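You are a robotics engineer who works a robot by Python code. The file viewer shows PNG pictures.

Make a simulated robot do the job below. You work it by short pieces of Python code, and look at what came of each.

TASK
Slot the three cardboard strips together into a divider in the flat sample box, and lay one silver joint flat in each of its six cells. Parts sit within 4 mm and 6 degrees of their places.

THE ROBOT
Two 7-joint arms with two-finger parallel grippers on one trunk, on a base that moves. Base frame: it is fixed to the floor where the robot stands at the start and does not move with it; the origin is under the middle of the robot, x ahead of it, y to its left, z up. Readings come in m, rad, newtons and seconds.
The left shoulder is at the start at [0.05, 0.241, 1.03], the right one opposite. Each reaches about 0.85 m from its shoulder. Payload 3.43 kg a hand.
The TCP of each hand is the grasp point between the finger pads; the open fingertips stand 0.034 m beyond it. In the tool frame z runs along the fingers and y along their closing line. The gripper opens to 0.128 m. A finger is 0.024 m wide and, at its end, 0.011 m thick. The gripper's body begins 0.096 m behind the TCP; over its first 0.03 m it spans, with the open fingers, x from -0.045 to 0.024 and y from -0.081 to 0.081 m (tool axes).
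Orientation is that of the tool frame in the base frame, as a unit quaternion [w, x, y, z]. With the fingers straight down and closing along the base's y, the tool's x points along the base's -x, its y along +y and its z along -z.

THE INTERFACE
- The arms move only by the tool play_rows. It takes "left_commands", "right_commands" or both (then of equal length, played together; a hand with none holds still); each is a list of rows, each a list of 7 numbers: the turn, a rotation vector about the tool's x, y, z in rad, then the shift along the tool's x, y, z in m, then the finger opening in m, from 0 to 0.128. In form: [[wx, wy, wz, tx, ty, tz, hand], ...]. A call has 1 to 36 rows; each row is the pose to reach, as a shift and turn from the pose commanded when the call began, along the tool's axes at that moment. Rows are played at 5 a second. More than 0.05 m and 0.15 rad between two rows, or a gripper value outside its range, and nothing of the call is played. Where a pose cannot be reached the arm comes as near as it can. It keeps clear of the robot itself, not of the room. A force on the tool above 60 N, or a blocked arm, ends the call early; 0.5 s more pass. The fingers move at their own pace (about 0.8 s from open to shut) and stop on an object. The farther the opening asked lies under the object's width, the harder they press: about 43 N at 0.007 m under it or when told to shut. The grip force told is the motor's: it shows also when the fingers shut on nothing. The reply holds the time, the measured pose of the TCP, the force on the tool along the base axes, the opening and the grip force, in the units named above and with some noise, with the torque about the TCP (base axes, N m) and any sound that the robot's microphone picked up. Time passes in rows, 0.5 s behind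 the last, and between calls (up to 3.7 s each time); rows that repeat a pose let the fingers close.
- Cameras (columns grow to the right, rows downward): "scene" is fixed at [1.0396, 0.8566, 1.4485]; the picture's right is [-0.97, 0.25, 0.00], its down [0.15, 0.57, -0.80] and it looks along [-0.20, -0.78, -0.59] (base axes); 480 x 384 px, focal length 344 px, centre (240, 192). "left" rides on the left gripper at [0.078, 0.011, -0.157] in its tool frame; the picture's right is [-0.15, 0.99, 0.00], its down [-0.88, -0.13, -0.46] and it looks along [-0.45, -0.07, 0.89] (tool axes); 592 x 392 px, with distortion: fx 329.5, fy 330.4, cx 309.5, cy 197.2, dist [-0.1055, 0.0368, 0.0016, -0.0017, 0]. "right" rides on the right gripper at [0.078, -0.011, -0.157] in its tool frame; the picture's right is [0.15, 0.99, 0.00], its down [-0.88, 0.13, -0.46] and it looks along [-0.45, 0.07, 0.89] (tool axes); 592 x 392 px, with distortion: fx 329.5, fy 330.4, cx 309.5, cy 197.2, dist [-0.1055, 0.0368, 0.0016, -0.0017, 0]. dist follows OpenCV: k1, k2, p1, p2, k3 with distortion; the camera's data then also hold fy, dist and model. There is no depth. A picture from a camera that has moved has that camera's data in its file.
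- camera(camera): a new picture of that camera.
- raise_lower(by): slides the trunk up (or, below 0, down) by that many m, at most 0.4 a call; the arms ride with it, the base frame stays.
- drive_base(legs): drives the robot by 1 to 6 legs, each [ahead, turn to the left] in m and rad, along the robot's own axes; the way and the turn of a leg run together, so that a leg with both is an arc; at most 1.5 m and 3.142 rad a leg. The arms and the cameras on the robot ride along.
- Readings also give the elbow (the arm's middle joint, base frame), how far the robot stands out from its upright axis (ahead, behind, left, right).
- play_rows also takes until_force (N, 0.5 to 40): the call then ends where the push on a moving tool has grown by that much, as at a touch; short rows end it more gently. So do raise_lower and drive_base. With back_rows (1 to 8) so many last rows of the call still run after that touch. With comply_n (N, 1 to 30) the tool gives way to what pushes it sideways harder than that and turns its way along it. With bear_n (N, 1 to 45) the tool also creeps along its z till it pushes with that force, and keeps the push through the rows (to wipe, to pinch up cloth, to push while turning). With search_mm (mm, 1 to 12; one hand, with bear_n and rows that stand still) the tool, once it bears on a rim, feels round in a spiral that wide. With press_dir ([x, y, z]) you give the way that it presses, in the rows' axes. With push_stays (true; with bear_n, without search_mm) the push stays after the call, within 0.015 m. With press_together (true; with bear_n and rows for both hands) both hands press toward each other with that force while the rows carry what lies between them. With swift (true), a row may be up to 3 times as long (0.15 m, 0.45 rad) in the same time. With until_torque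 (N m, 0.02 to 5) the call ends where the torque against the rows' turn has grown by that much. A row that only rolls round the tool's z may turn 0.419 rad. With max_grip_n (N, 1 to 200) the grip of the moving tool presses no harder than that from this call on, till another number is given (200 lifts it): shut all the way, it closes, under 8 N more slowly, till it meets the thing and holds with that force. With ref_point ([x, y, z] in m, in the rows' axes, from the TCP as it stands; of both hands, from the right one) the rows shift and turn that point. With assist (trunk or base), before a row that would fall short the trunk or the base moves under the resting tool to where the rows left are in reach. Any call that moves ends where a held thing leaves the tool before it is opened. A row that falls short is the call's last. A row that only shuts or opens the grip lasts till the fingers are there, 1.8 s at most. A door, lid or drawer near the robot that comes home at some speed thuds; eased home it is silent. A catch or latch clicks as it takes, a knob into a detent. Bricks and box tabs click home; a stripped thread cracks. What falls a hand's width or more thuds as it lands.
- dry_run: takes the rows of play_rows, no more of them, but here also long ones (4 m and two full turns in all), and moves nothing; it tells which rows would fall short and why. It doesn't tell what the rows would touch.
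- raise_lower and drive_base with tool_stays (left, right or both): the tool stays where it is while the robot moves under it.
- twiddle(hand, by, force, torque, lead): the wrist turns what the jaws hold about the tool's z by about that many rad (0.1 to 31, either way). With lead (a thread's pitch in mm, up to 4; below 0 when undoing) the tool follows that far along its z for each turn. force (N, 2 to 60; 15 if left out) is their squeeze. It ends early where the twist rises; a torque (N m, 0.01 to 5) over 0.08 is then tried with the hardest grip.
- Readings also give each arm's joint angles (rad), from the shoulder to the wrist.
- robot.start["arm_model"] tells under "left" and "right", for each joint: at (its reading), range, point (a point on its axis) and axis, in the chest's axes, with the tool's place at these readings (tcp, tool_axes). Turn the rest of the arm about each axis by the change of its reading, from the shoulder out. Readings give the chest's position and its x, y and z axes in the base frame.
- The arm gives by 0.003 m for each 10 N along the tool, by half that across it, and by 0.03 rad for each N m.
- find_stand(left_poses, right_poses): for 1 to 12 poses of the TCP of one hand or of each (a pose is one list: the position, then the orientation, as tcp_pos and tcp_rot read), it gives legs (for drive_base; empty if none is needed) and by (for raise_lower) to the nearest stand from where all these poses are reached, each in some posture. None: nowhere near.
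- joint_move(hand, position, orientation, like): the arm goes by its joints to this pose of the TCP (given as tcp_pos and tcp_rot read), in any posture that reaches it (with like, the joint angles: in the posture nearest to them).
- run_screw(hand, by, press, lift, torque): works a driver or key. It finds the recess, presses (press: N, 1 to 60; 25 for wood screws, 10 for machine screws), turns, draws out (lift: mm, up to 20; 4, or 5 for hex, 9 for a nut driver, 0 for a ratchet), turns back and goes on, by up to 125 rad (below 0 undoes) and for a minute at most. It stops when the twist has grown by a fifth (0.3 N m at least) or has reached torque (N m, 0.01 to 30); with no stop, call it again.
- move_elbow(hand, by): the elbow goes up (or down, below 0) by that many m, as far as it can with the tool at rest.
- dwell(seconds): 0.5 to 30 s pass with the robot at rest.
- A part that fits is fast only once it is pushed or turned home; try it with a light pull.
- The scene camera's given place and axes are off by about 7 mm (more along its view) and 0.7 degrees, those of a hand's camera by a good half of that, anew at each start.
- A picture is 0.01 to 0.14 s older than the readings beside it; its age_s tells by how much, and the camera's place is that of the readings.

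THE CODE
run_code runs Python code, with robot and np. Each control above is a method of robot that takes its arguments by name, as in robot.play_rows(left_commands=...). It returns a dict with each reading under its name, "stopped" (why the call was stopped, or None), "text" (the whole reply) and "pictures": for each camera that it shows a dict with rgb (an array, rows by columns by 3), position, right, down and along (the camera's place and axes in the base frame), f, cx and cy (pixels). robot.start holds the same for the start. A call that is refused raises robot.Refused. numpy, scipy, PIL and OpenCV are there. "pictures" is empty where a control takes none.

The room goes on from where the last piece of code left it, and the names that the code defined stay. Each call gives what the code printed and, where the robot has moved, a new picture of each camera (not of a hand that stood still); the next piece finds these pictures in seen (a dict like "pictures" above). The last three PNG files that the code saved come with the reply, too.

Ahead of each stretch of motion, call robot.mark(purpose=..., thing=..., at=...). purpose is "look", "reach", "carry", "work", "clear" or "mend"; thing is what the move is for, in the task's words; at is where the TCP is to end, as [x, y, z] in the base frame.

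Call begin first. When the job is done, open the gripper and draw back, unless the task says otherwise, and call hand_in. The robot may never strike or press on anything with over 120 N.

Request:
begin()

```text
The code runs in /workdir/runs/start0.
time_s: 0.0
left_tcp_pos: [0.3302, 0.1749, 1.0347]
left_tcp_rot: [0.0, 0.0, 1.0, -0.001]
left_wrist_force: [-0.1, -0.8, 0.6]
left_moment: [0.02, 0.02, 0.01]
left_grip_width: 0.1281
left_finger_force: 0.1
left_joint angles: [2.161, 0.766, -1.422, 1.948, 2.201, -1.895, 1.323]
left_elbow: [0.2457, 0.4427, 1.1641]
right_tcp_pos: [0.4078, -0.166, 0.9787]
right_tcp_rot: [0.0, 0.001, 1.0, 0.002]
right_wrist_force: [0.3, -0.3, -0.1]
right_moment: [-0.02, 0.03, 0.02]
right_grip_width: 0.1283
right_finger_force: 0.0
right_joint angles: [1.859, 0.681, -1.332, 1.805, -1.239, 1.915, -1.93]
right_elbow: [0.2945, -0.4252, 1.1071]
trunk travel left (down, up): [-0.201, 0.2]
robot x, y, heading: [0.001, 0.0031, -0.001]
stands out: [0.453, 0.28, 0.504, 0.487]
chest position: [0.0007, -0.0009, 1.0301]
chest axes: [[1.0, 0.0, 0.0], [0.0, 1.0, 0.0], [0.0, 0.0, 1.0]]
at 0 s; pictures: scene, right, left
```

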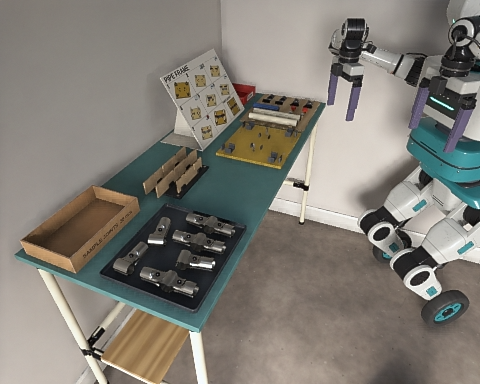

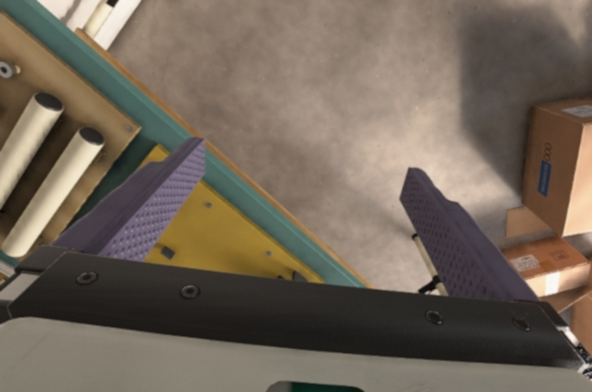

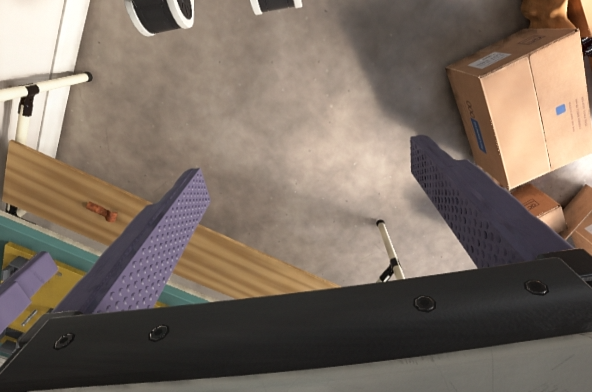

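```python
from PIL import Image
import cv2
s=robot.start
print(s.keys())
print(s['text'])
print(s['arm_model'])
for k,p in s['pictures'].items():
    print(k,{a:(b if a!='rgb' else b.shape) for a,b in p.items()})
im=s['pictures']['scene']['rgb']
Image.fromarray(im).resize((1440,1152),Image.LANCZOS).save('scene3.png')
Image.fromarray(im[130:330,10:260]).resize((1500,1200),Image.BICUBIC).save('scene_crop.png')
```

```text
dict_keys(['stopped', 'text', 'time_s', 'left_tcp_pos', 'left_tcp_rot', 'left_wrist_force', 'left_moment', 'left_grip_width', 'left_finger_force', 'left_joint angles', 'left_elbow', 'right_tcp_pos', 'right_tcp_rot', 'right_wrist_force', 'right_moment', 'right_grip_width', 'right_finger_force', 'right_joint angles', 'right_elbow', 'trunk travel left (down, up)', 'robot x, y, heading', 'stands out', 'chest position', 'chest axes', 'pictures', 'arm_model'])
time_s: 0.0
left_tcp_pos: [0.3302, 0.1749, 1.0347]
left_tcp_rot: [0.0, 0.0, 1.0, -0.001]
left_wrist_force: [-0.1, -0.8, 0.6]
left_moment: [0.02, 0.02, 0.01]
left_grip_width: 0.1281
left_finger_force: 0.1
left_joint angles: [2.161, 0.766, -1.422, 1.948, 2.201, -1.895, 1.323]
left_elbow: [0.2457, 0.4427, 1.1641]
right_tcp_pos: [0.4078, -0.166, 0.9787]
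right_tcp_rot: [0.0, 0.001, 1.0, 0.002]
right_wrist_force: [0.3, -0.3, -0.1]
right_moment: [-0.02, 0.03, 0.02]
right_grip_width: 0.1283
right_finger_force: 0.0
right_joint angles: [1.859, 0.681, -1.332, 1.805, -1.239, 1.915, -1.93]
right_elbow: [0.2945, -0.4252, 1.1071]
trunk travel left (down, up): [-0.201, 0.2]
robot x, y, heading: [0.001, 0.0031, -0.001]
stands out: [0.453, 0.28, 0.504, 0.487]
chest position: [0.0007, -0.0009, 1.0301]
chest axes: [[1.0, 0.0, 0.0], [0.0, 1.0, 0.0], [0.0, 0.0, 1.0]]
{'left': {'at': [2.16124, 0.76655, -1.42314, 1.94849, 2.20138, -1.89613, 1.32383], 'range': [[-1.15192, 2.96706], [-0.40143, 2.56563], [-2.56563, 2.56563], [0.03491, 2.51327], [-2.86234, 2.86234], [-2.00713, 2.00713], [-3.00197, 3.00197]], 'point': [[0.05, 0.1768, 0.0], [0.05, 0.2412, 0.0], [0.1056, 0.3057, 0.0373], [0.2452, 0.4419, 0.1344], [0.2823, 0.3615, 0.1764], [0.3299, 0.1742, 0.2418], [0.3299, 0.1741, 0.1868]], 'axis': [[0.0, -1.0, 0.0], [-0.5568, 0.0, 0.8307], [-0.5983, -0.6937, -0.401], [0.6355, -0.1059, -0.7648], [-0.233, 0.918, -0.3208], [-0.9692, -0.2461, -0.0003], [-0.0006, 0.0012, 1.0]], 'slides': [False, False, False, False, False, False, False], 'tcp': [0.33, 0.1739, 0.0058], 'tool_axes': [[-1.0, -0.0017, -0.0006], [-0.0017, 1.0, -0.0012], [0.0006, -0.0012, -1.0]]}, 'right': {'at': [1.85825, 0.68068, -1.33169, 1.80415, -1.23866, 1.91498, -1.92999], 'range': [[-1.15192, 2.96706], [-0.40143, 2.56563], [-2.56563, 2.56563], [0.03491, 2.51327], [-2.86234, 2.86234], [-2.00713, 2.00713], [-3.00197, 3.00197]], 'point': [[0.05, -0.1767, 0.0], [0.05, -0.2411, 0.0], [0.1193, -0.2997, 0.0205], [0.2914, -0.4211, 0.0763], [0.3403, -0.3454, 0.115], [0.4081, -0.1658, 0.1841], [0.4082, -0.1658, 0.1291]], 'axis': [[0.0, -1.0, 0.0], [0.2835, 0.0, -0.959], [0.7453, -0.6293, 0.2204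], [-0.4184, -0.1841, 0.8894], [0.3327, 0.8801, 0.3387], [-0.9354, 0.3537, -0.0002], [0.0006, 0.0012, -1.0]], 'slides': [False, False, False, False, False, False, False], 'tcp': [0.4083, -0.1656, -0.0519], 'tool_axes': [[-1.0, 0.0023, -0.0006], [0.0023, 1.0, 0.0012], [0.0006, 0.0012, -1.0]]}}
scene {'position': array([1.0396, 0.8566, 1.4485]), 'right': array([-0.9688,  0.2479,  0.    ]), 'down': array([ 0.1471,  0.5748, -0.8049]), 'along': array([-0.1995, -0.7798, -0.5934]), 'f': 343.5, 'cx': 240.0, 'cy': 192.0, 'age_s': 0.045, 'rgb': (384, 480, 3)}
right {'position': array([ 0.3314, -0.1772,  1.1354]), 'right': array([-0.1449,  0.9895,  0.0014]), 'down': array([0.8807, 0.1283, 0.4558]), 'along': array([ 0.4508,  0.0674, -0.8901]), 'f': 329.5, 'cx': 309.5, 'cy': 197.2, 'fy': 330.4, 'dist': array([-0.1055,  0.0368,  0.0016, -0.0017,  0.    ]), 'model': 'radial', 'age_s': 0.019, 'rgb': (392, 592, 3)}
left {'position': array([0.2534, 0.185 , 1.1903]), 'right': array([ 0.1433,  0.9897, -0.002 ]), 'down': array([ 0.8807, -0.1266,  0.4566]), 'along': array([ 0.4516, -0.0672, -0.8897]), 'f': 329.5, 'cx': 309.5, 'cy': 197.2, 'fy': 330.4, 'dist': array([-0.1055,  0.0368,  0.0016, -0.0017,  0.    ]), 'model': 'radial', 'age_s': 0.034, 'rgb': (392, 592, 3)}
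at 0 s; pictures: scene3.png, scene_crop.png
```

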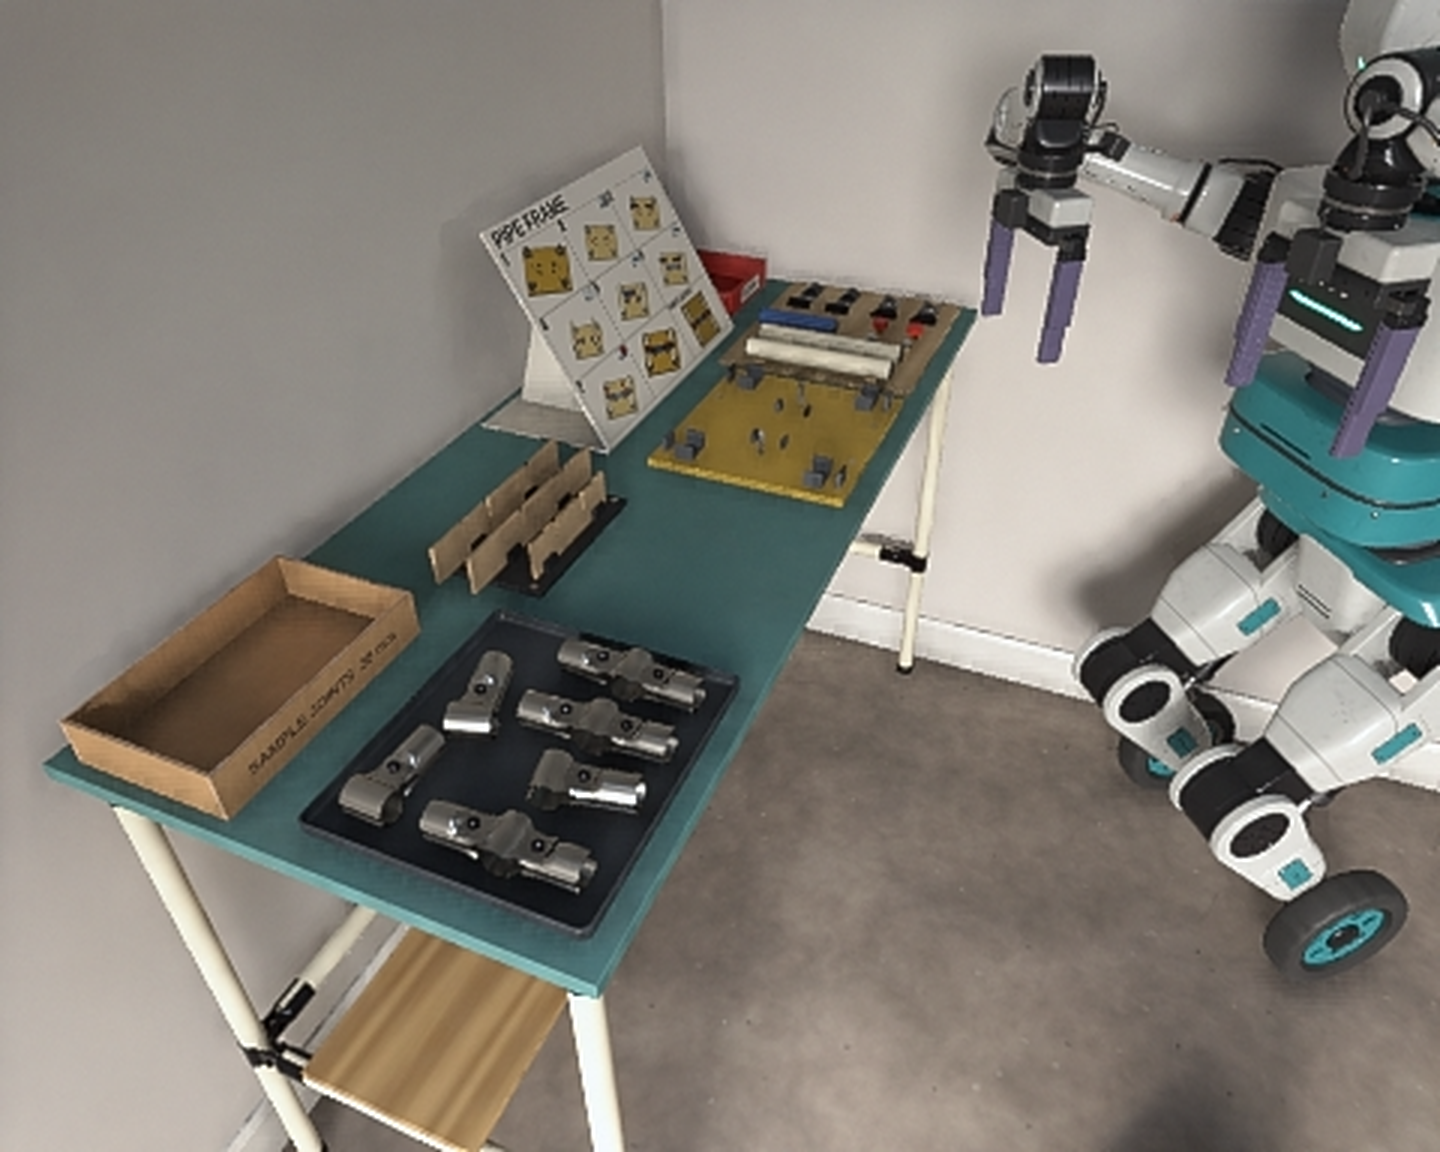

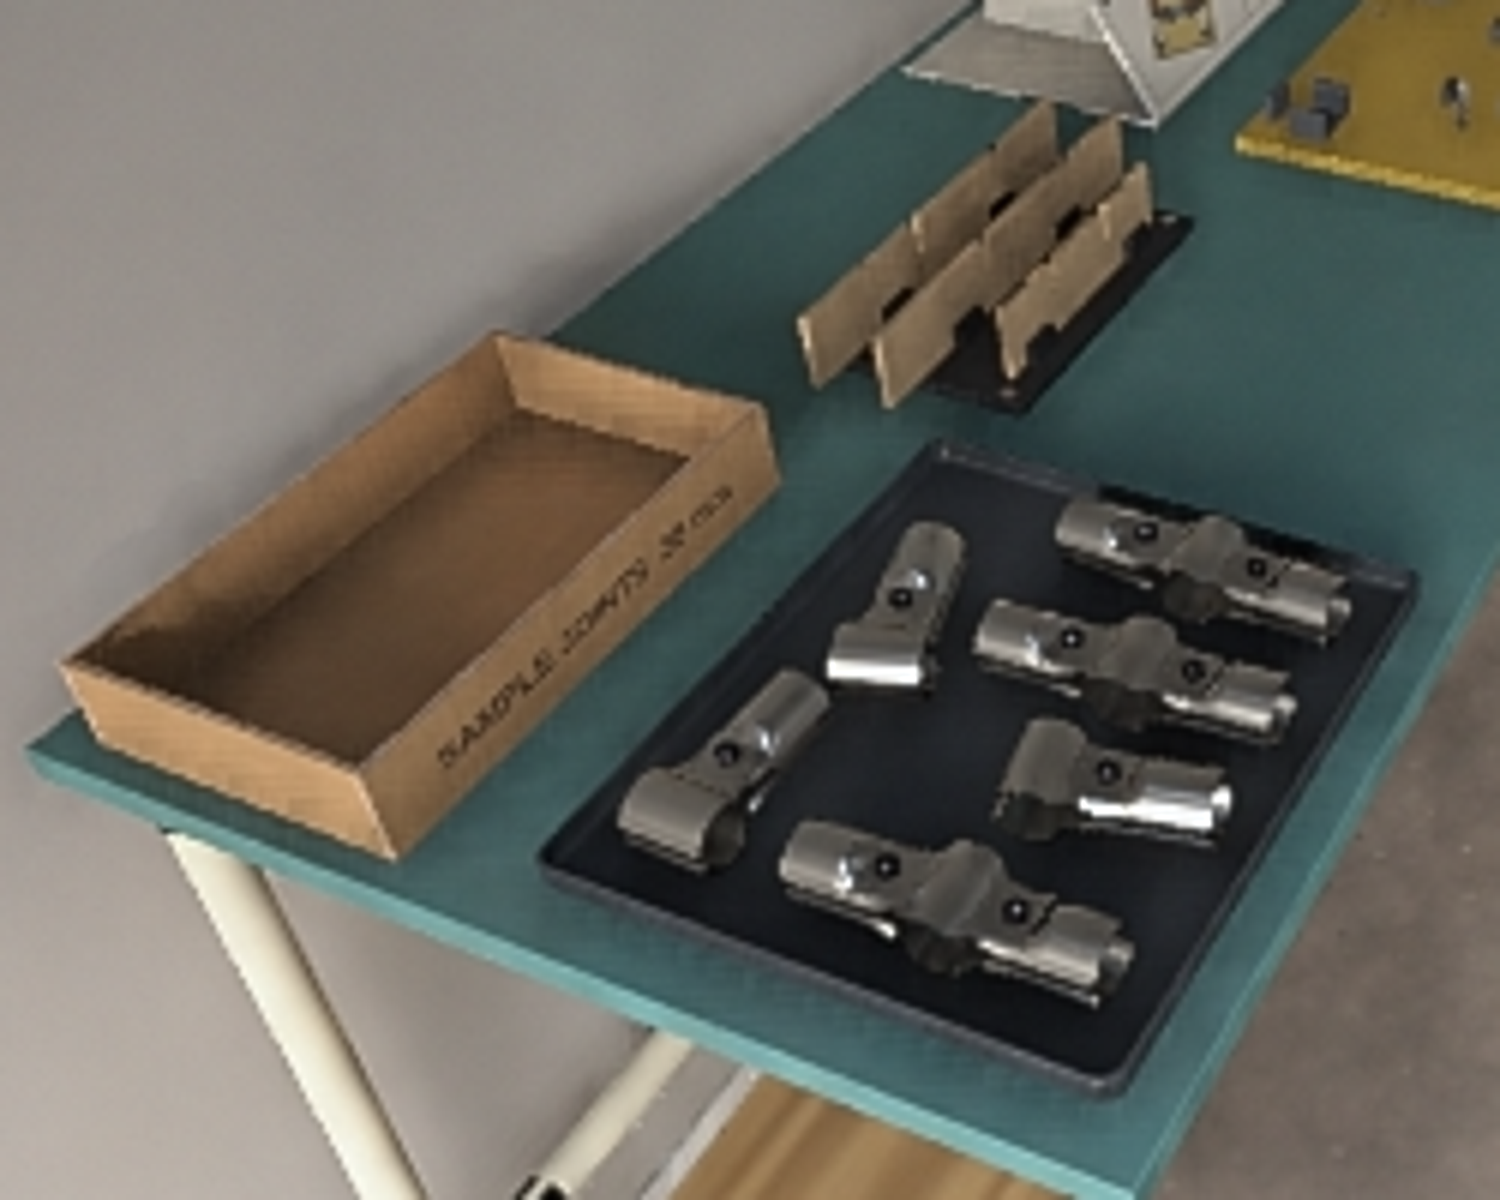

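```python
from scipy.spatial.transform import Rotation as Rot
def avgpic(name,n=8):
    ps=[robot.camera(camera=name)['pictures'][name] for _ in range(n)]
    p=dict(ps[-1]); p['rgb']=np.mean([q['rgb'].astype(float) for q in ps],0).round().astype(np.uint8)
    for k in ['position','right','down','along']:
        p[k]=np.mean([q[k] for q in ps],0)
    return p
def Kof(p): return np.array([[p['f'],0,p['cx']],[0,p.get('fy',p['f']),p['cy']],[0,0,1.]])
def Rof(p): return np.array([p['right'],p['down'],p['along']]).T
def ray(p,uv):
    uv=np.array(uv,float).reshape(-1,1,2)
    d=np.array(p.get('dist',np.zeros(5)),float)
    n=cv2.undistortPointsIter(uv,Kof(p),d,None,None,(3,50,1e-9)).reshape(-1,2)
    r=np.c_[n,np.ones(len(n))]@Rof(p).T
    return r/np.linalg.norm(r,axis=1,keepdims=True)
def onz(p,uv,z):
    r=ray(p,uv); t=(z-p['position'][2])/r[:,2]
    return p['position']+r*t[:,None]
def proj(p,P):
    P=np.array(P,float).reshape(-1,3)
    c=(P-p['position'])@Rof(p)
    return cv2.projectPoints(c,np.zeros(3),np.zeros(3),Kof(p),np.array(p.get('dist',np.zeros(5)),float))[0].reshape(-1,2)
def tri(obs):
    A=np.zeros((3,3));b=np.zeros(3)
    for p,uv in obs:
        r=ray(p,uv)[0];M=np.eye(3)-np.outer(r,r);A+=M;b+=M@p['position']
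    X=np.linalg.solve(A,b)
    return X,[np.round(proj(p,X)[0]-uv,1) for p,uv in obs]
def crop(p,x0,y0,x1,y1,sc,fn,grid=10,gamma=1.0):
    im=p['rgb'] if isinstance(p,dict) else p
    c=im[y0:y1,x0:x1]
    if gamma!=1: c=(255*(c/255.)**gamma).astype(np.uint8)
    c=cv2.resize(c,None,fx=sc,fy=sc,interpolation=cv2.INTER_CUBIC)
    c=np.ascontiguousarray(c)
    if grid:
        for x in range((x0//grid+1)*grid,x1,grid):
            X=int((x-x0+.5)*sc); cv2.line(c,(X,0),(X,8),(255,255,0),1); cv2.putText(c,str(x),(X-12,20),0,.38,(255,255,0),1)
        for y in range((y0//grid+1)*grid,y1,grid):
            Y=int((y-y0+.5)*sc); cv2.line(c,(0,Y),(8,Y),(255,255,0),1); cv2.putText(c,str(y),(10,Y+4),0,.38,(255,255,0),1)
    Image.fromarray(c).save(fn); return c
np.set_printoptions(precision=4,suppress=True)
S0=avgpic('scene',12);R0=avgpic('right',4);L0=avgpic('left',4)
crop(S0,135,140,220,205,14,'a.png',gamma=.8)
crop(S0,205,85,335,180,10,'b.png')
crop(R0,0,0,380,300,3.5,'c.png',grid=20)
```

```text
at 0 s; pictures: a.png, b.png, c.png
```

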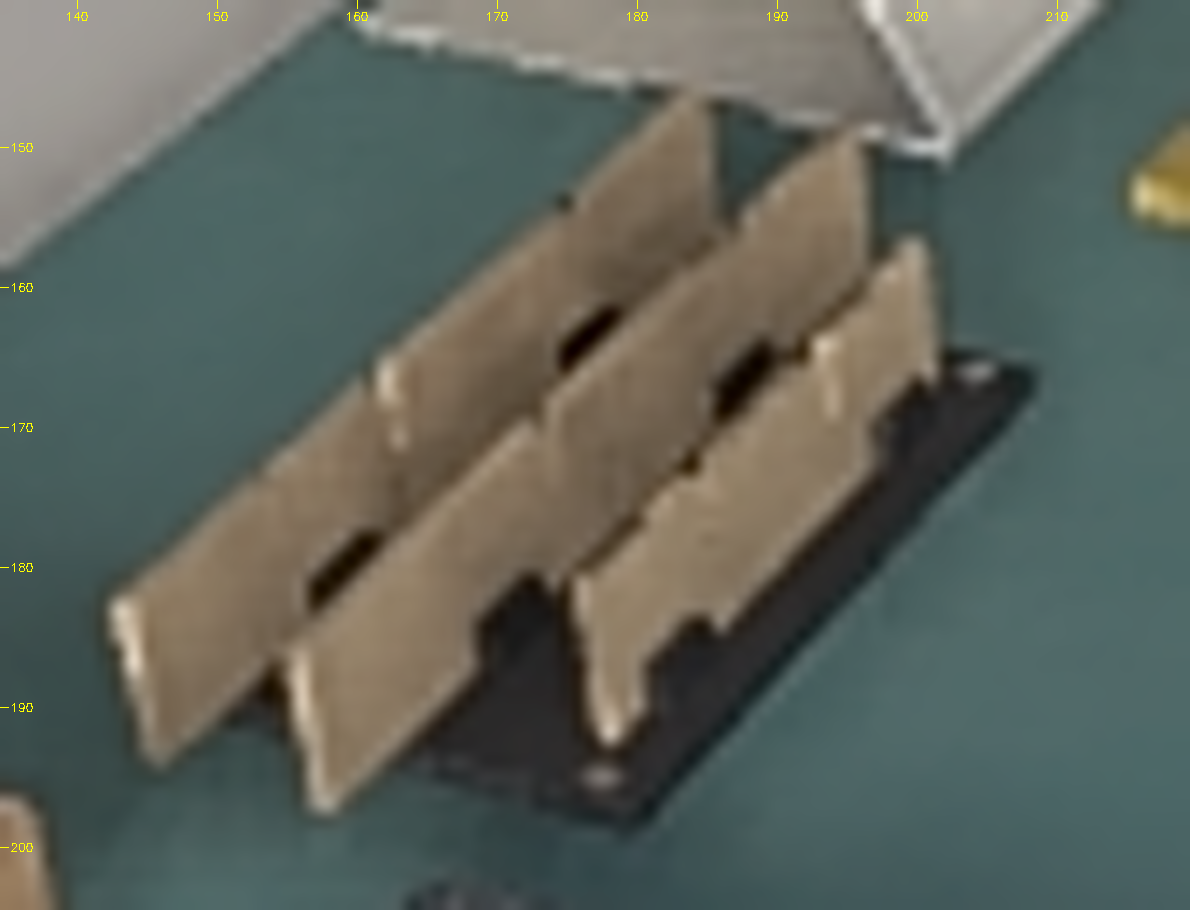

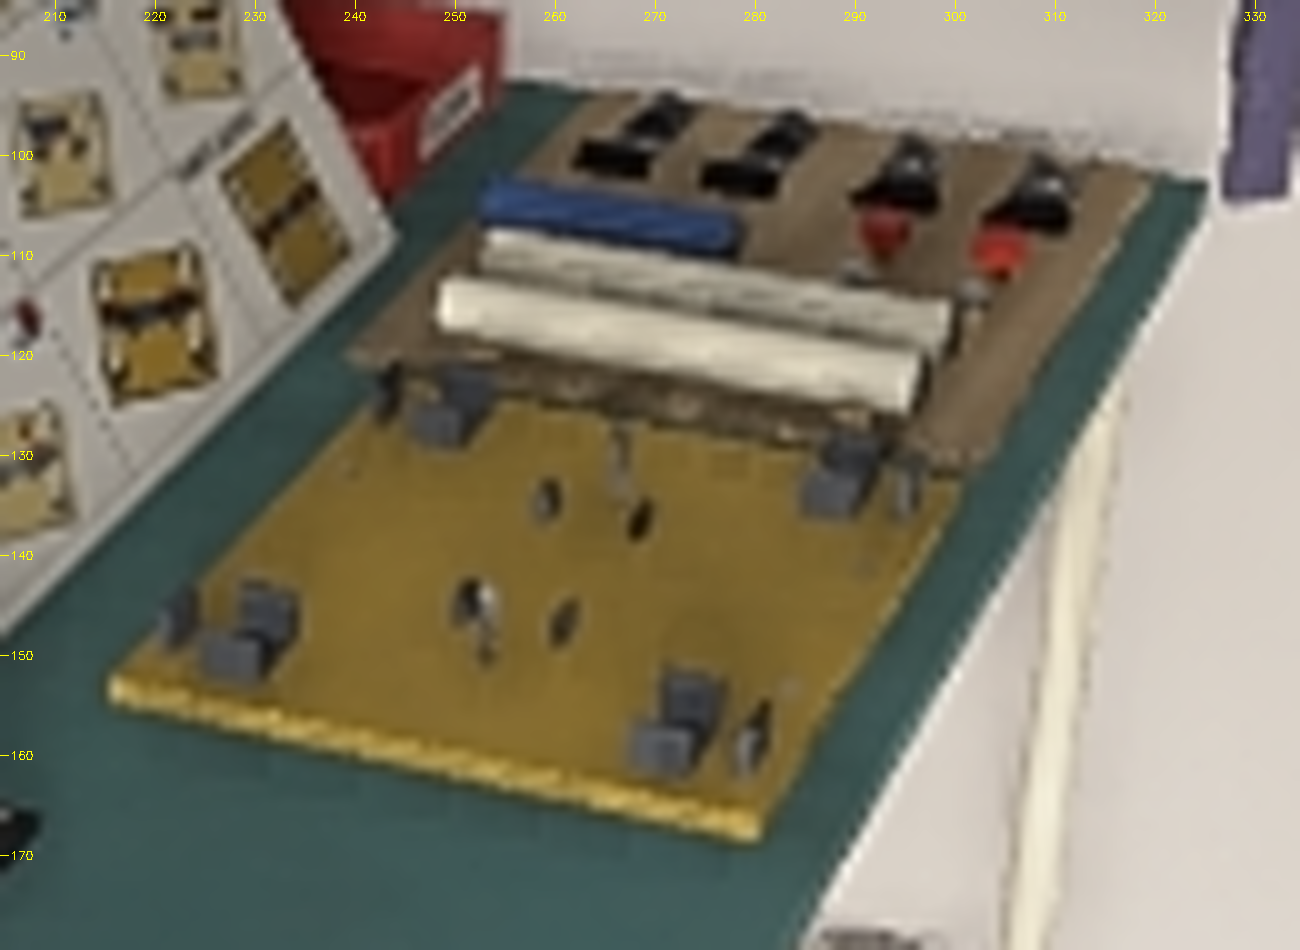

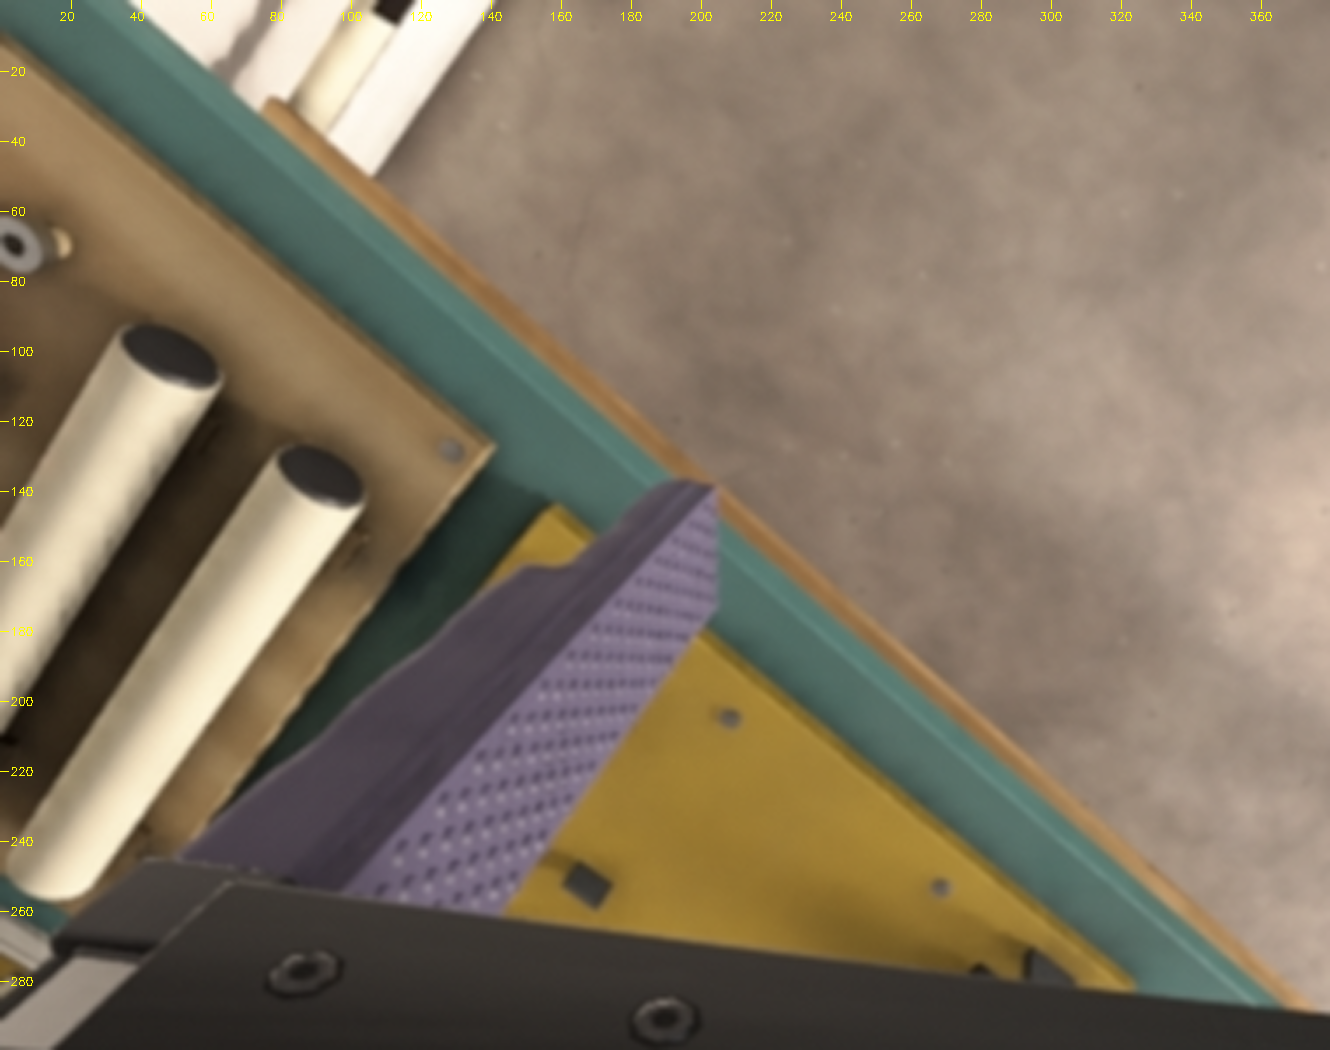

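```python
for a,b in [((208,205),(291,141.5)),((268,253),(283.5,153)),((157,145),(301,133)),((141,127),(302,131))]:
    print(tri([(R0,a),(S0,b)]))
for z in [.74,.76,.78]:
    print(z)
    print('table',onz(S0,[(199,326.5),(325,103),(15,254.5),(256,93)],z))
```

```text
(array([ 0.5365, -0.2729,  0.7952]), [array([-3.4,  3.4]), array([1.1, 1. ])])
(array([ 0.5964, -0.1956,  0.7944]), [array([-3. ,  3.2]), array([1.1, 1. ])])
(array([ 0.4693, -0.3307,  0.7958]), [array([-4.2,  4. ]), array([1.2, 1. ])])
(array([ 0.454 , -0.3511,  0.7918]), [array([-5.7,  5.3]), array([1.5, 1.3])])
0.74
table [[ 1.0191  0.4009  0.74  ]
 [ 0.1608 -0.7402  0.74  ]
 [ 1.4819  0.0545  0.74  ]
 [ 0.4769 -0.9742  0.74  ]]
0.76
table [[ 1.0197  0.4138  0.76  ]
 [ 0.1856 -0.6952  0.76  ]
 [ 1.4694  0.0771  0.76  ]
 [ 0.4928 -0.9225  0.76  ]]
0.78
table [[ 1.0203  0.4267  0.78  ]
 [ 0.2104 -0.6501  0.78  ]
 [ 1.4569  0.0998  0.78  ]
 [ 0.5087 -0.8708  0.78  ]]
at 0 s; pictures: none, as the robot has not moved
```

```python
ZT=0.78
c0,c1=onz(S0,[(199,326.5),(325,103)],ZT)
v=(c0-c1)/np.linalg.norm(c0-c1); u=np.array([v[1],-v[0],0]); TH=np.arctan2(u[1],u[0]); print(TH,np.degrees(TH))
RT=np.array([u,v,[0,0,1]]).T   # table axes in base; same origin
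def T(P): return np.array(P)@RT      # base->table
def B(P): return np.array(P)@RT.T    # table->base
print(T(c0),T(c1))
def topview(p,z,u0,u1,v0,v1,res,fn,grid=0.05,gamma=1,lines=False):
    us=np.arange(u1,u0,-res);vs=np.arange(v1,v0,-res)
    U,V=np.meshgrid(us,vs,indexing='ij')
    P=B(np.c_[U.ravel(),V.ravel(),np.full(U.size,z)])
    c=(P-p['position'])@Rof(p); x=c[:,0]/c[:,2];y=c[:,1]/c[:,2]
    k1,k2,p1,p2,k3=p.get('dist',np.zeros(5)); r2=x*x+y*y; f=1+k1*r2+k2*r2*r2
    xd=x*f+2*p1*x*y+p2*(r2+2*x*x); yd=y*f+p1*(r2+2*y*y)+2*p2*x*y
    mx=(xd*p['f']+p['cx']).reshape(U.shape).astype(np.float32);my=(yd*p.get('fy',p['f'])+p['cy']).reshape(U.shape).astype(np.float32)
    o=cv2.remap(p['rgb'],mx,my,cv2.INTER_CUBIC)
    if gamma!=1:o=(255*(o/255.)**gamma).astype(np.uint8)
    o=np.ascontiguousarray(o)
    if fn:
        for a in np.arange(np.ceil(u0/grid)*grid,u1,grid):
            Y=int(round((u1-a)/res));cv2.line(o,(0,Y),(o.shape[1] if lines else 10,Y),(255,255,0),1);cv2.putText(o,'%.3f'%a,(12,Y+4),0,.4,(255,255,0),1)
        for a in np.arange(np.ceil(v0/grid)*grid,v1,grid):
            X=int(round((v1-a)/res));cv2.line(o,(X,0),(X,o.shape[0] if lines else 10),(255,255,0),1);cv2.putText(o,'%.3f'%a,(X-18,22),0,.4,(255,255,0),1)
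        Image.fromarray(o).save(fn)
    return o
topview(S0,ZT+.02,0.5,1.2,0.2,1.05,0.0007,'a.png')
print('box bottom',T(onz(S0,[(75.5,272.5),(139.5,209.5),(25.5,253.5)],ZT)))
for h in (.04,.05,.06): print(h,'box top',T(onz(S0,[(70,258),(137,197),(20,240.5),(92.5,185.3)],ZT+h)))
print('strip bottoms',T(onz(S0,[(145.5,194),(157.5,197.3),(178,192.5)],ZT+.006)))
for h in (.04,.05): print(h,'strip tops',T(onz(S0,[(143,182.5),(184,146),(155.7,186),(195,149),(176,181),(199.7,156.7)],ZT+h)))
print(T(np.array(s['left_tcp_pos'])),T(np.array(s['right_tcp_pos'])))
```

```text
-0.6448540232125877 -36.9474139321125
[0.5589 0.9543 0.78  ] [ 0.5589 -0.393   0.78  ]
box bottom [[0.9126 0.9413 0.78  ]
 [0.9143 0.6743 0.78  ]
 [1.0819 0.9423 0.78  ]]
0.04 box top [[0.9229 0.9333 0.82  ]
 [0.9213 0.6656 0.82  ]
 [1.0879 0.9364 0.82  ]
 [1.0886 0.6689 0.82  ]]
0.05 box top [[0.9133 0.9393 0.83  ]
 [0.9117 0.6758 0.83  ]
 [1.0756 0.9423 0.83  ]
 [1.0763 0.6791 0.83  ]]
0.06 box top [[0.9036 0.9453 0.84  ]
 [0.902  0.6861 0.84  ]
 [1.0633 0.9483 0.84  ]
 [1.064  0.6892 0.84  ]]
strip bottoms [[0.9384 0.6069 0.786 ]
 [0.8928 0.607  0.786 ]
 [0.8459 0.5596 0.786 ]]
0.04 strip tops [[0.9501 0.5944 0.82  ]
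 [0.9506 0.3338 0.82  ]
 [0.9016 0.5952 0.82  ]
 [0.9012 0.3381 0.82  ]
 [0.857  0.5465 0.82  ]
 [0.8587 0.3811 0.82  ]]
0.05 strip tops [[0.94   0.6058 0.83  ]
 [0.9405 0.3493 0.83  ]
 [0.8923 0.6066 0.83  ]
 [0.8919 0.3536 0.83  ]
 [0.8483 0.5586 0.83  ]
 [0.8501 0.3959 0.83  ]]
[0.1588 0.3383 1.0347] [0.4257 0.1125 0.9787]
at 0 s; pictures: a.png
```

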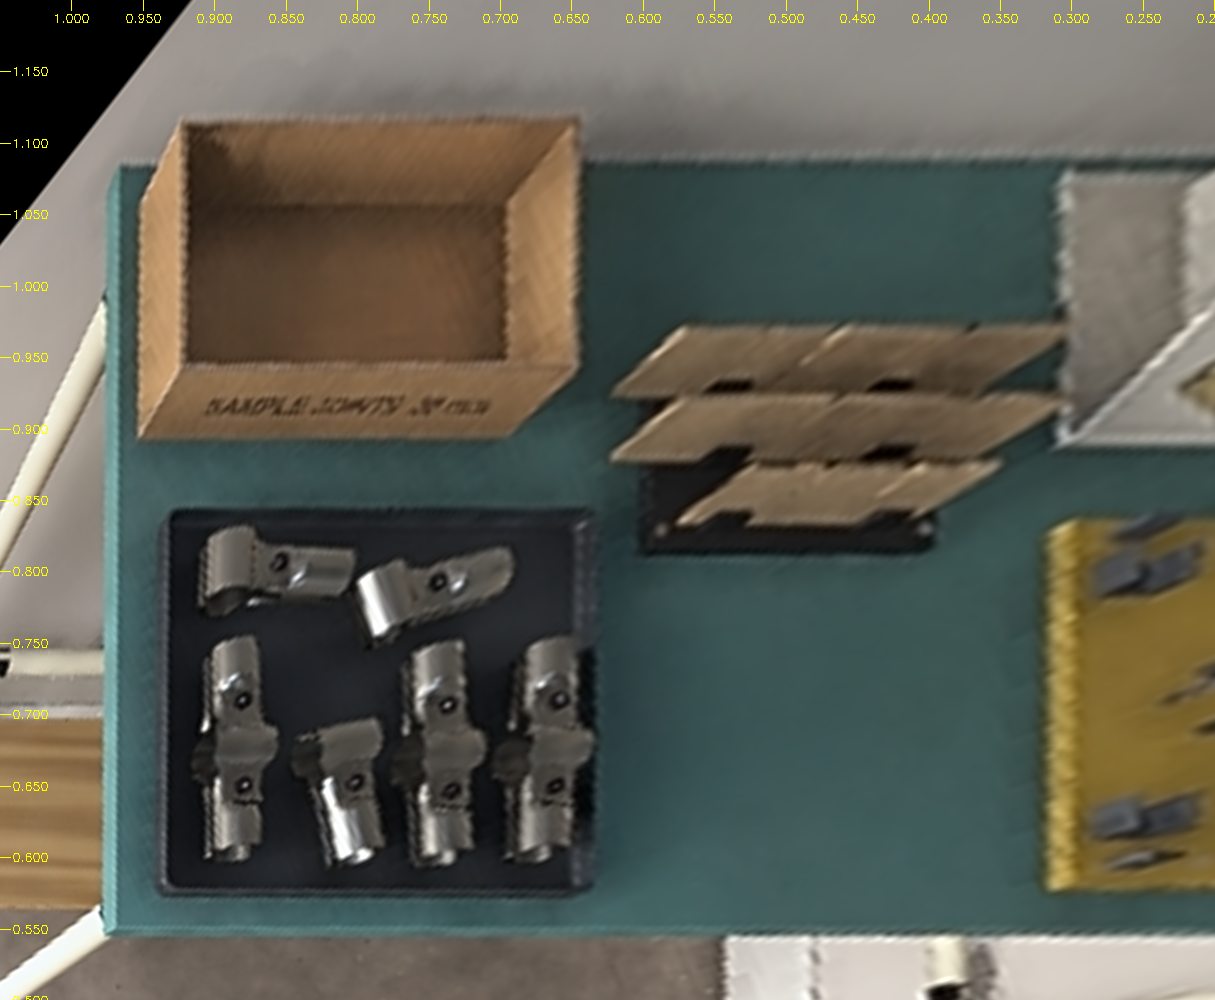

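```python
crop(S0,330,0,480,340,4,'a.png',grid=20)
crop(L0,0,0,592,392,2.4,'b.png',grid=20)
print('floor boxes',T(onz(L0,[(447,68),(490,150),(510,190),(495,200)],0.0)),T(onz(L0,[(447,68),(510,190)],0.25)))
print('leg foot L',T(onz(L0,[(381,222),(90,77)],0.0)), T(onz(S0,[(302,223)],0)))
print('wheels',onz(S0,[(440,324),(385,262)],0.0),onz(S0,[(447,312)],0.09),onz(L0,[(160,35),(275,13)],0.3))
def qdown(yaw,tilt=0):  # yaw in table frame; 0: closing along v, camera toward robot
    R=RT@Rot.from_euler('z',yaw).as_matrix()@Rot.from_euler('y',-tilt).as_matrix()@np.diag([-1,1,-1.])
    return R
def quat(R):
    q=Rot.from_matrix(R).as_quat(); return [q[3],q[0],q[1],q[2]]
def pose(pt,R): return list(B(pt))+quat(R)
for yw in (-np.pi/2,np.pi/2):
  for nm,ps in [('box',[pose([1.022,.81,.84],qdown(yw))]),('box+rack',[pose([1.022,.81,.84],qdown(yw)),pose([.94,.48,.84],qdown(yw))])]:
    r=robot.find_stand(left_poses=ps); print(yw,nm,r['text'])
```

```text
floor boxes [[-0.0452  0.7691  0.    ]
 [ 0.107   1.11    0.    ]
 [ 0.1952  1.3082  0.    ]
 [ 0.2625  1.2833  0.    ]] [[-0.0166  0.6706  0.25  ]
 [ 0.1734  1.0965  0.25  ]]
leg foot L [[ 0.5854  0.9144  0.    ]
 [ 0.5815 -0.3283  0.    ]] [[ 0.5814 -0.35    0.    ]]
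wheels [[-0.0949  0.1914  0.    ]
 [-0.0667 -0.2106  0.    ]] [[-0.0973  0.1893  0.09  ]] [[ 0.1991 -0.1878  0.3   ]
 [ 0.1975  0.1072  0.3   ]]
-1.5707963267948966 box legs: [[0.0, 0.508], [0.7722, 0.0], [0.0, -2.079]]
by: 0.0
-1.5707963267948966 box+rack legs: [[0.0, 0.36], [0.6408, 0.0], [0.0, -1.93]]
by: -0.1
1.5707963267948966 box legs: [[0.0, 0.508], [0.7722, 0.0], [0.0, -2.079]]
by: 0.0
1.5707963267948966 box+rack legs: [[0.0, 0.36], [0.6408, 0.0], [0.0, -1.93]]
by: -0.1
at 0 s; pictures: scene, a.png, b.png
```

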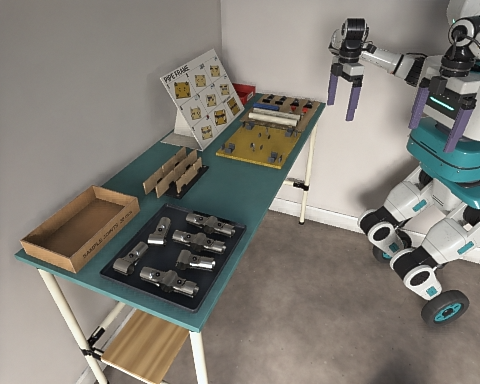

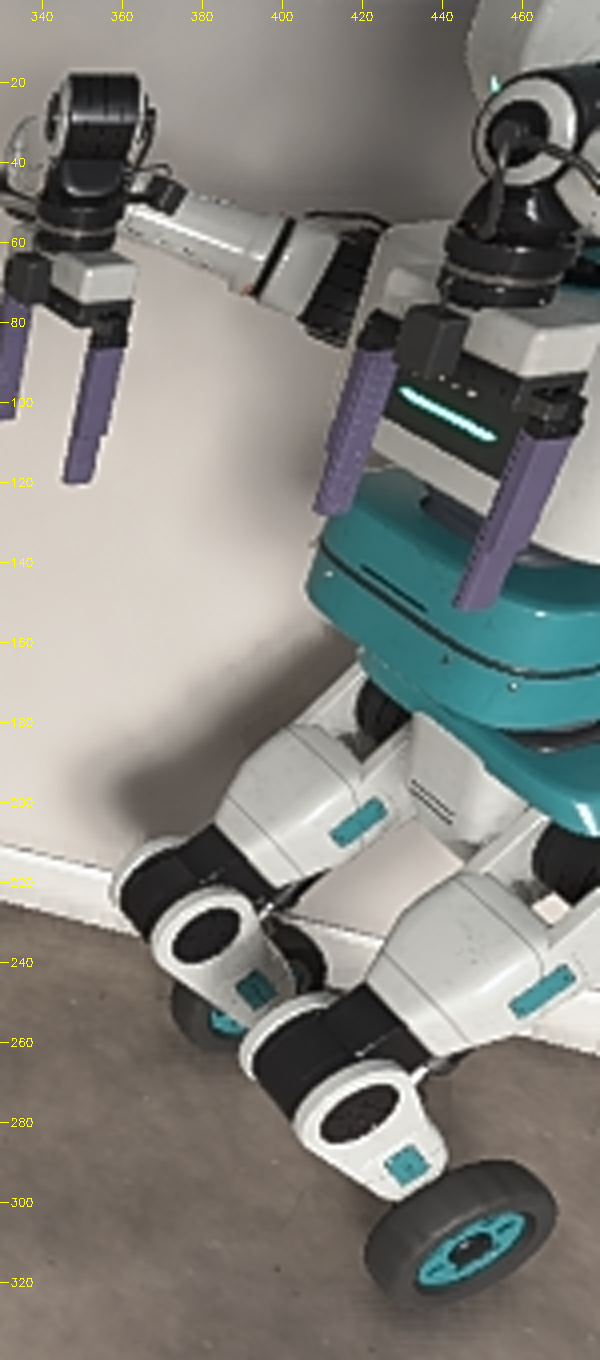

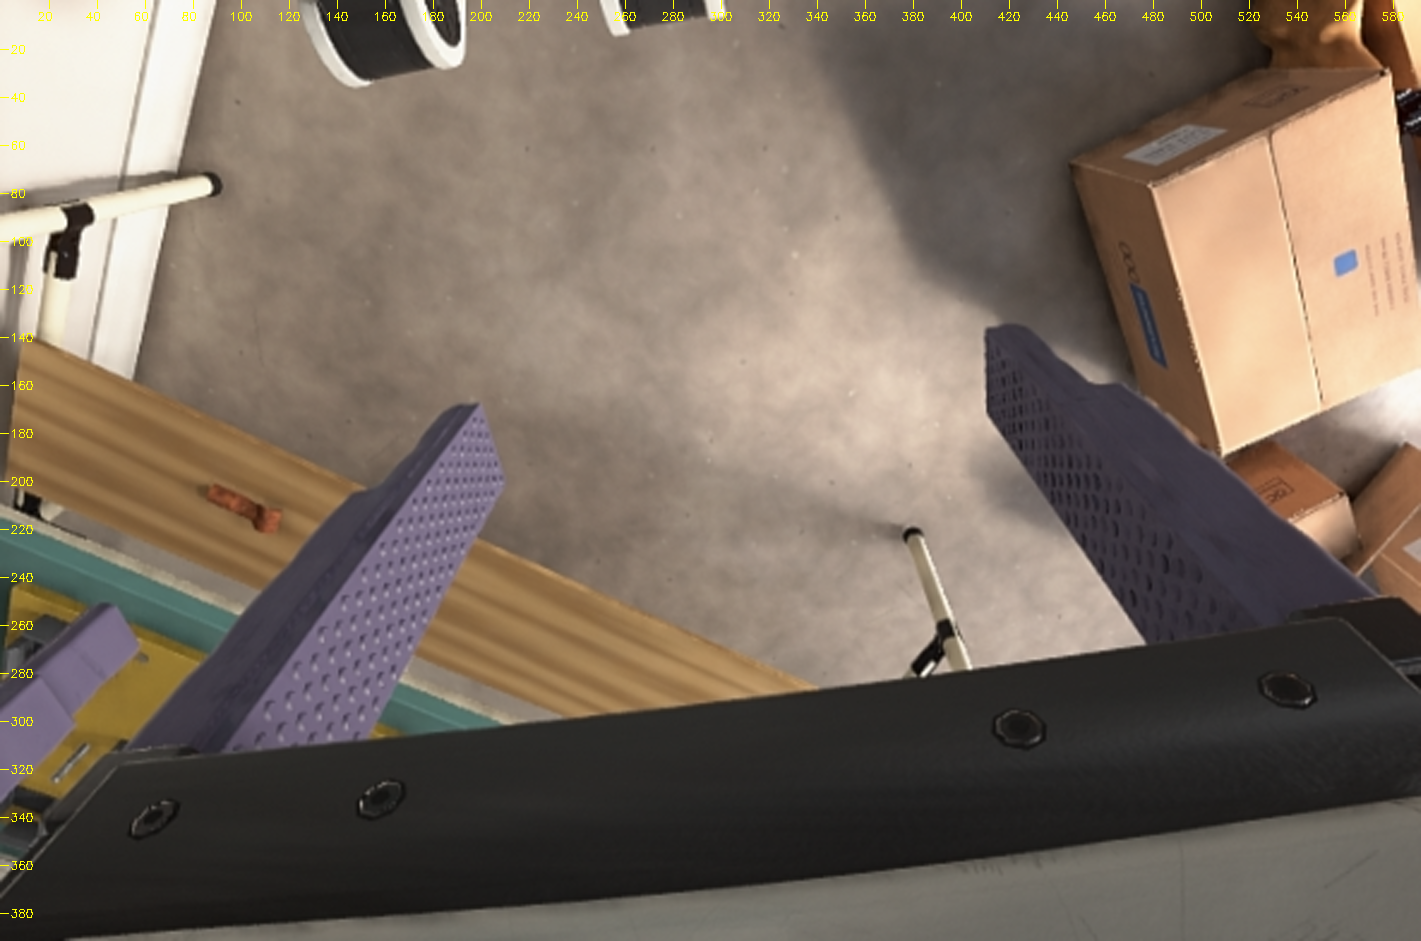

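```python
def ony(p,uv,y):
    r=ray(p,uv); t=(y-p['position'][1])/r[:,1]; return p['position']+r*t[:,None]
def onx(p,uv,x):
    r=ray(p,uv); t=(x-p['position'][0])/r[:,0]; return p['position']+r*t[:,None]
print('waist slot',ony(S0,[(427.5,147.5),(441.5,103),(437.5,199),(426,153.5)],0.002))
def sym(a,b):
    # symmetric pair -> 3d
    from scipy.optimize import least_squares
    f=lambda X: np.r_[proj(S0,[X[0],X[1],X[2]])[0]-a,proj(S0,[X[0],-X[1],X[2]])[0]-b]
    r=least_squares(f,[.1,.1,.7]);return r.x,r.fun
print(sym((440.5,164.5),(411.5,142.5)))
print(sym((452.5,109),(430,97)))
print('silh',onz(S0,[(406,146),(409,135),(458,171),(465,168),(479,167)],0.72))
print('shelf',[T(onz(S0,[(102,360),(161,383)],z)) for z in (.25,.3)],[T(onz(L0,[(10,140),(340,287)],z)) for z in (.25,.3)])
AM=s['arm_model']
def fk(hand,q,full=False):
    m=AM[hand]; R=np.eye(3);t=np.zeros(3);pts=[]
    for i in range(7):
        a=np.array(m['axis'][i]);a=a/np.linalg.norm(a);p=np.array(m['point'][i])
        pts.append(R@p+t)
        Ri=Rot.from_rotvec(a*(q[i]-m['at'][i])).as_matrix()
        t=t+R@(p-Ri@p);R=R@Ri
    P=R@np.array(m['tcp'])+t; Ro=R@np.array(m['tool_axes']).T
    return (P,Ro,pts) if full else (P,Ro)
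q=np.array(AM['left']['at'])
for e in (0.035,.2,.4,.6,.8,1):
    q[3]=e;P,Ro,pts=fk('left',q,True);print(e,np.linalg.norm(pts[5]-pts[1]))
crop(S0,395,90,480,220,9,'a.png')
```

```text
waist slot [[0.1512 0.002  0.8671]
 [0.1603 0.002  1.0286]
 [0.0102 0.002  0.6154]
 [0.1482 0.002  0.8428]]
(array([0.1501, 0.077 , 0.8441]), array([ 0.2048, -0.2815, -0.2263,  0.3111]))
(array([0.1612, 0.0509, 1.0287]), array([ 0.0198, -0.0375, -0.0213,  0.0403]))
silh [[ 0.0084 -0.249   0.72  ]
 [-0.0703 -0.3367  0.72  ]
 [-0.0626 -0.0237  0.72  ]
 [-0.1055 -0.0352  0.72  ]
 [-0.1649 -0.0276  0.72  ]]
shelf [array([[1.0065, 0.9199, 0.25  ],
       [0.7706, 0.9063, 0.25  ]]), array([[0.9777, 0.9361, 0.3   ],
       [0.7516, 0.9231, 0.3   ]])] [array([[ 0.7888, -0.3894,  0.25  ],
       [ 0.7921,  0.8128,  0.25  ]]), array([[ 0.7517, -0.3527,  0.3   ],
       [ 0.7548,  0.7855,  0.3   ]])]
0.035 0.6104684935284417
0.2 0.6108195258788449
0.4 0.6056778590123227
0.6 0.5944861231629507
0.8 0.5773562388992451
1 0.554459524981903
at 0 s; pictures: a.png
```

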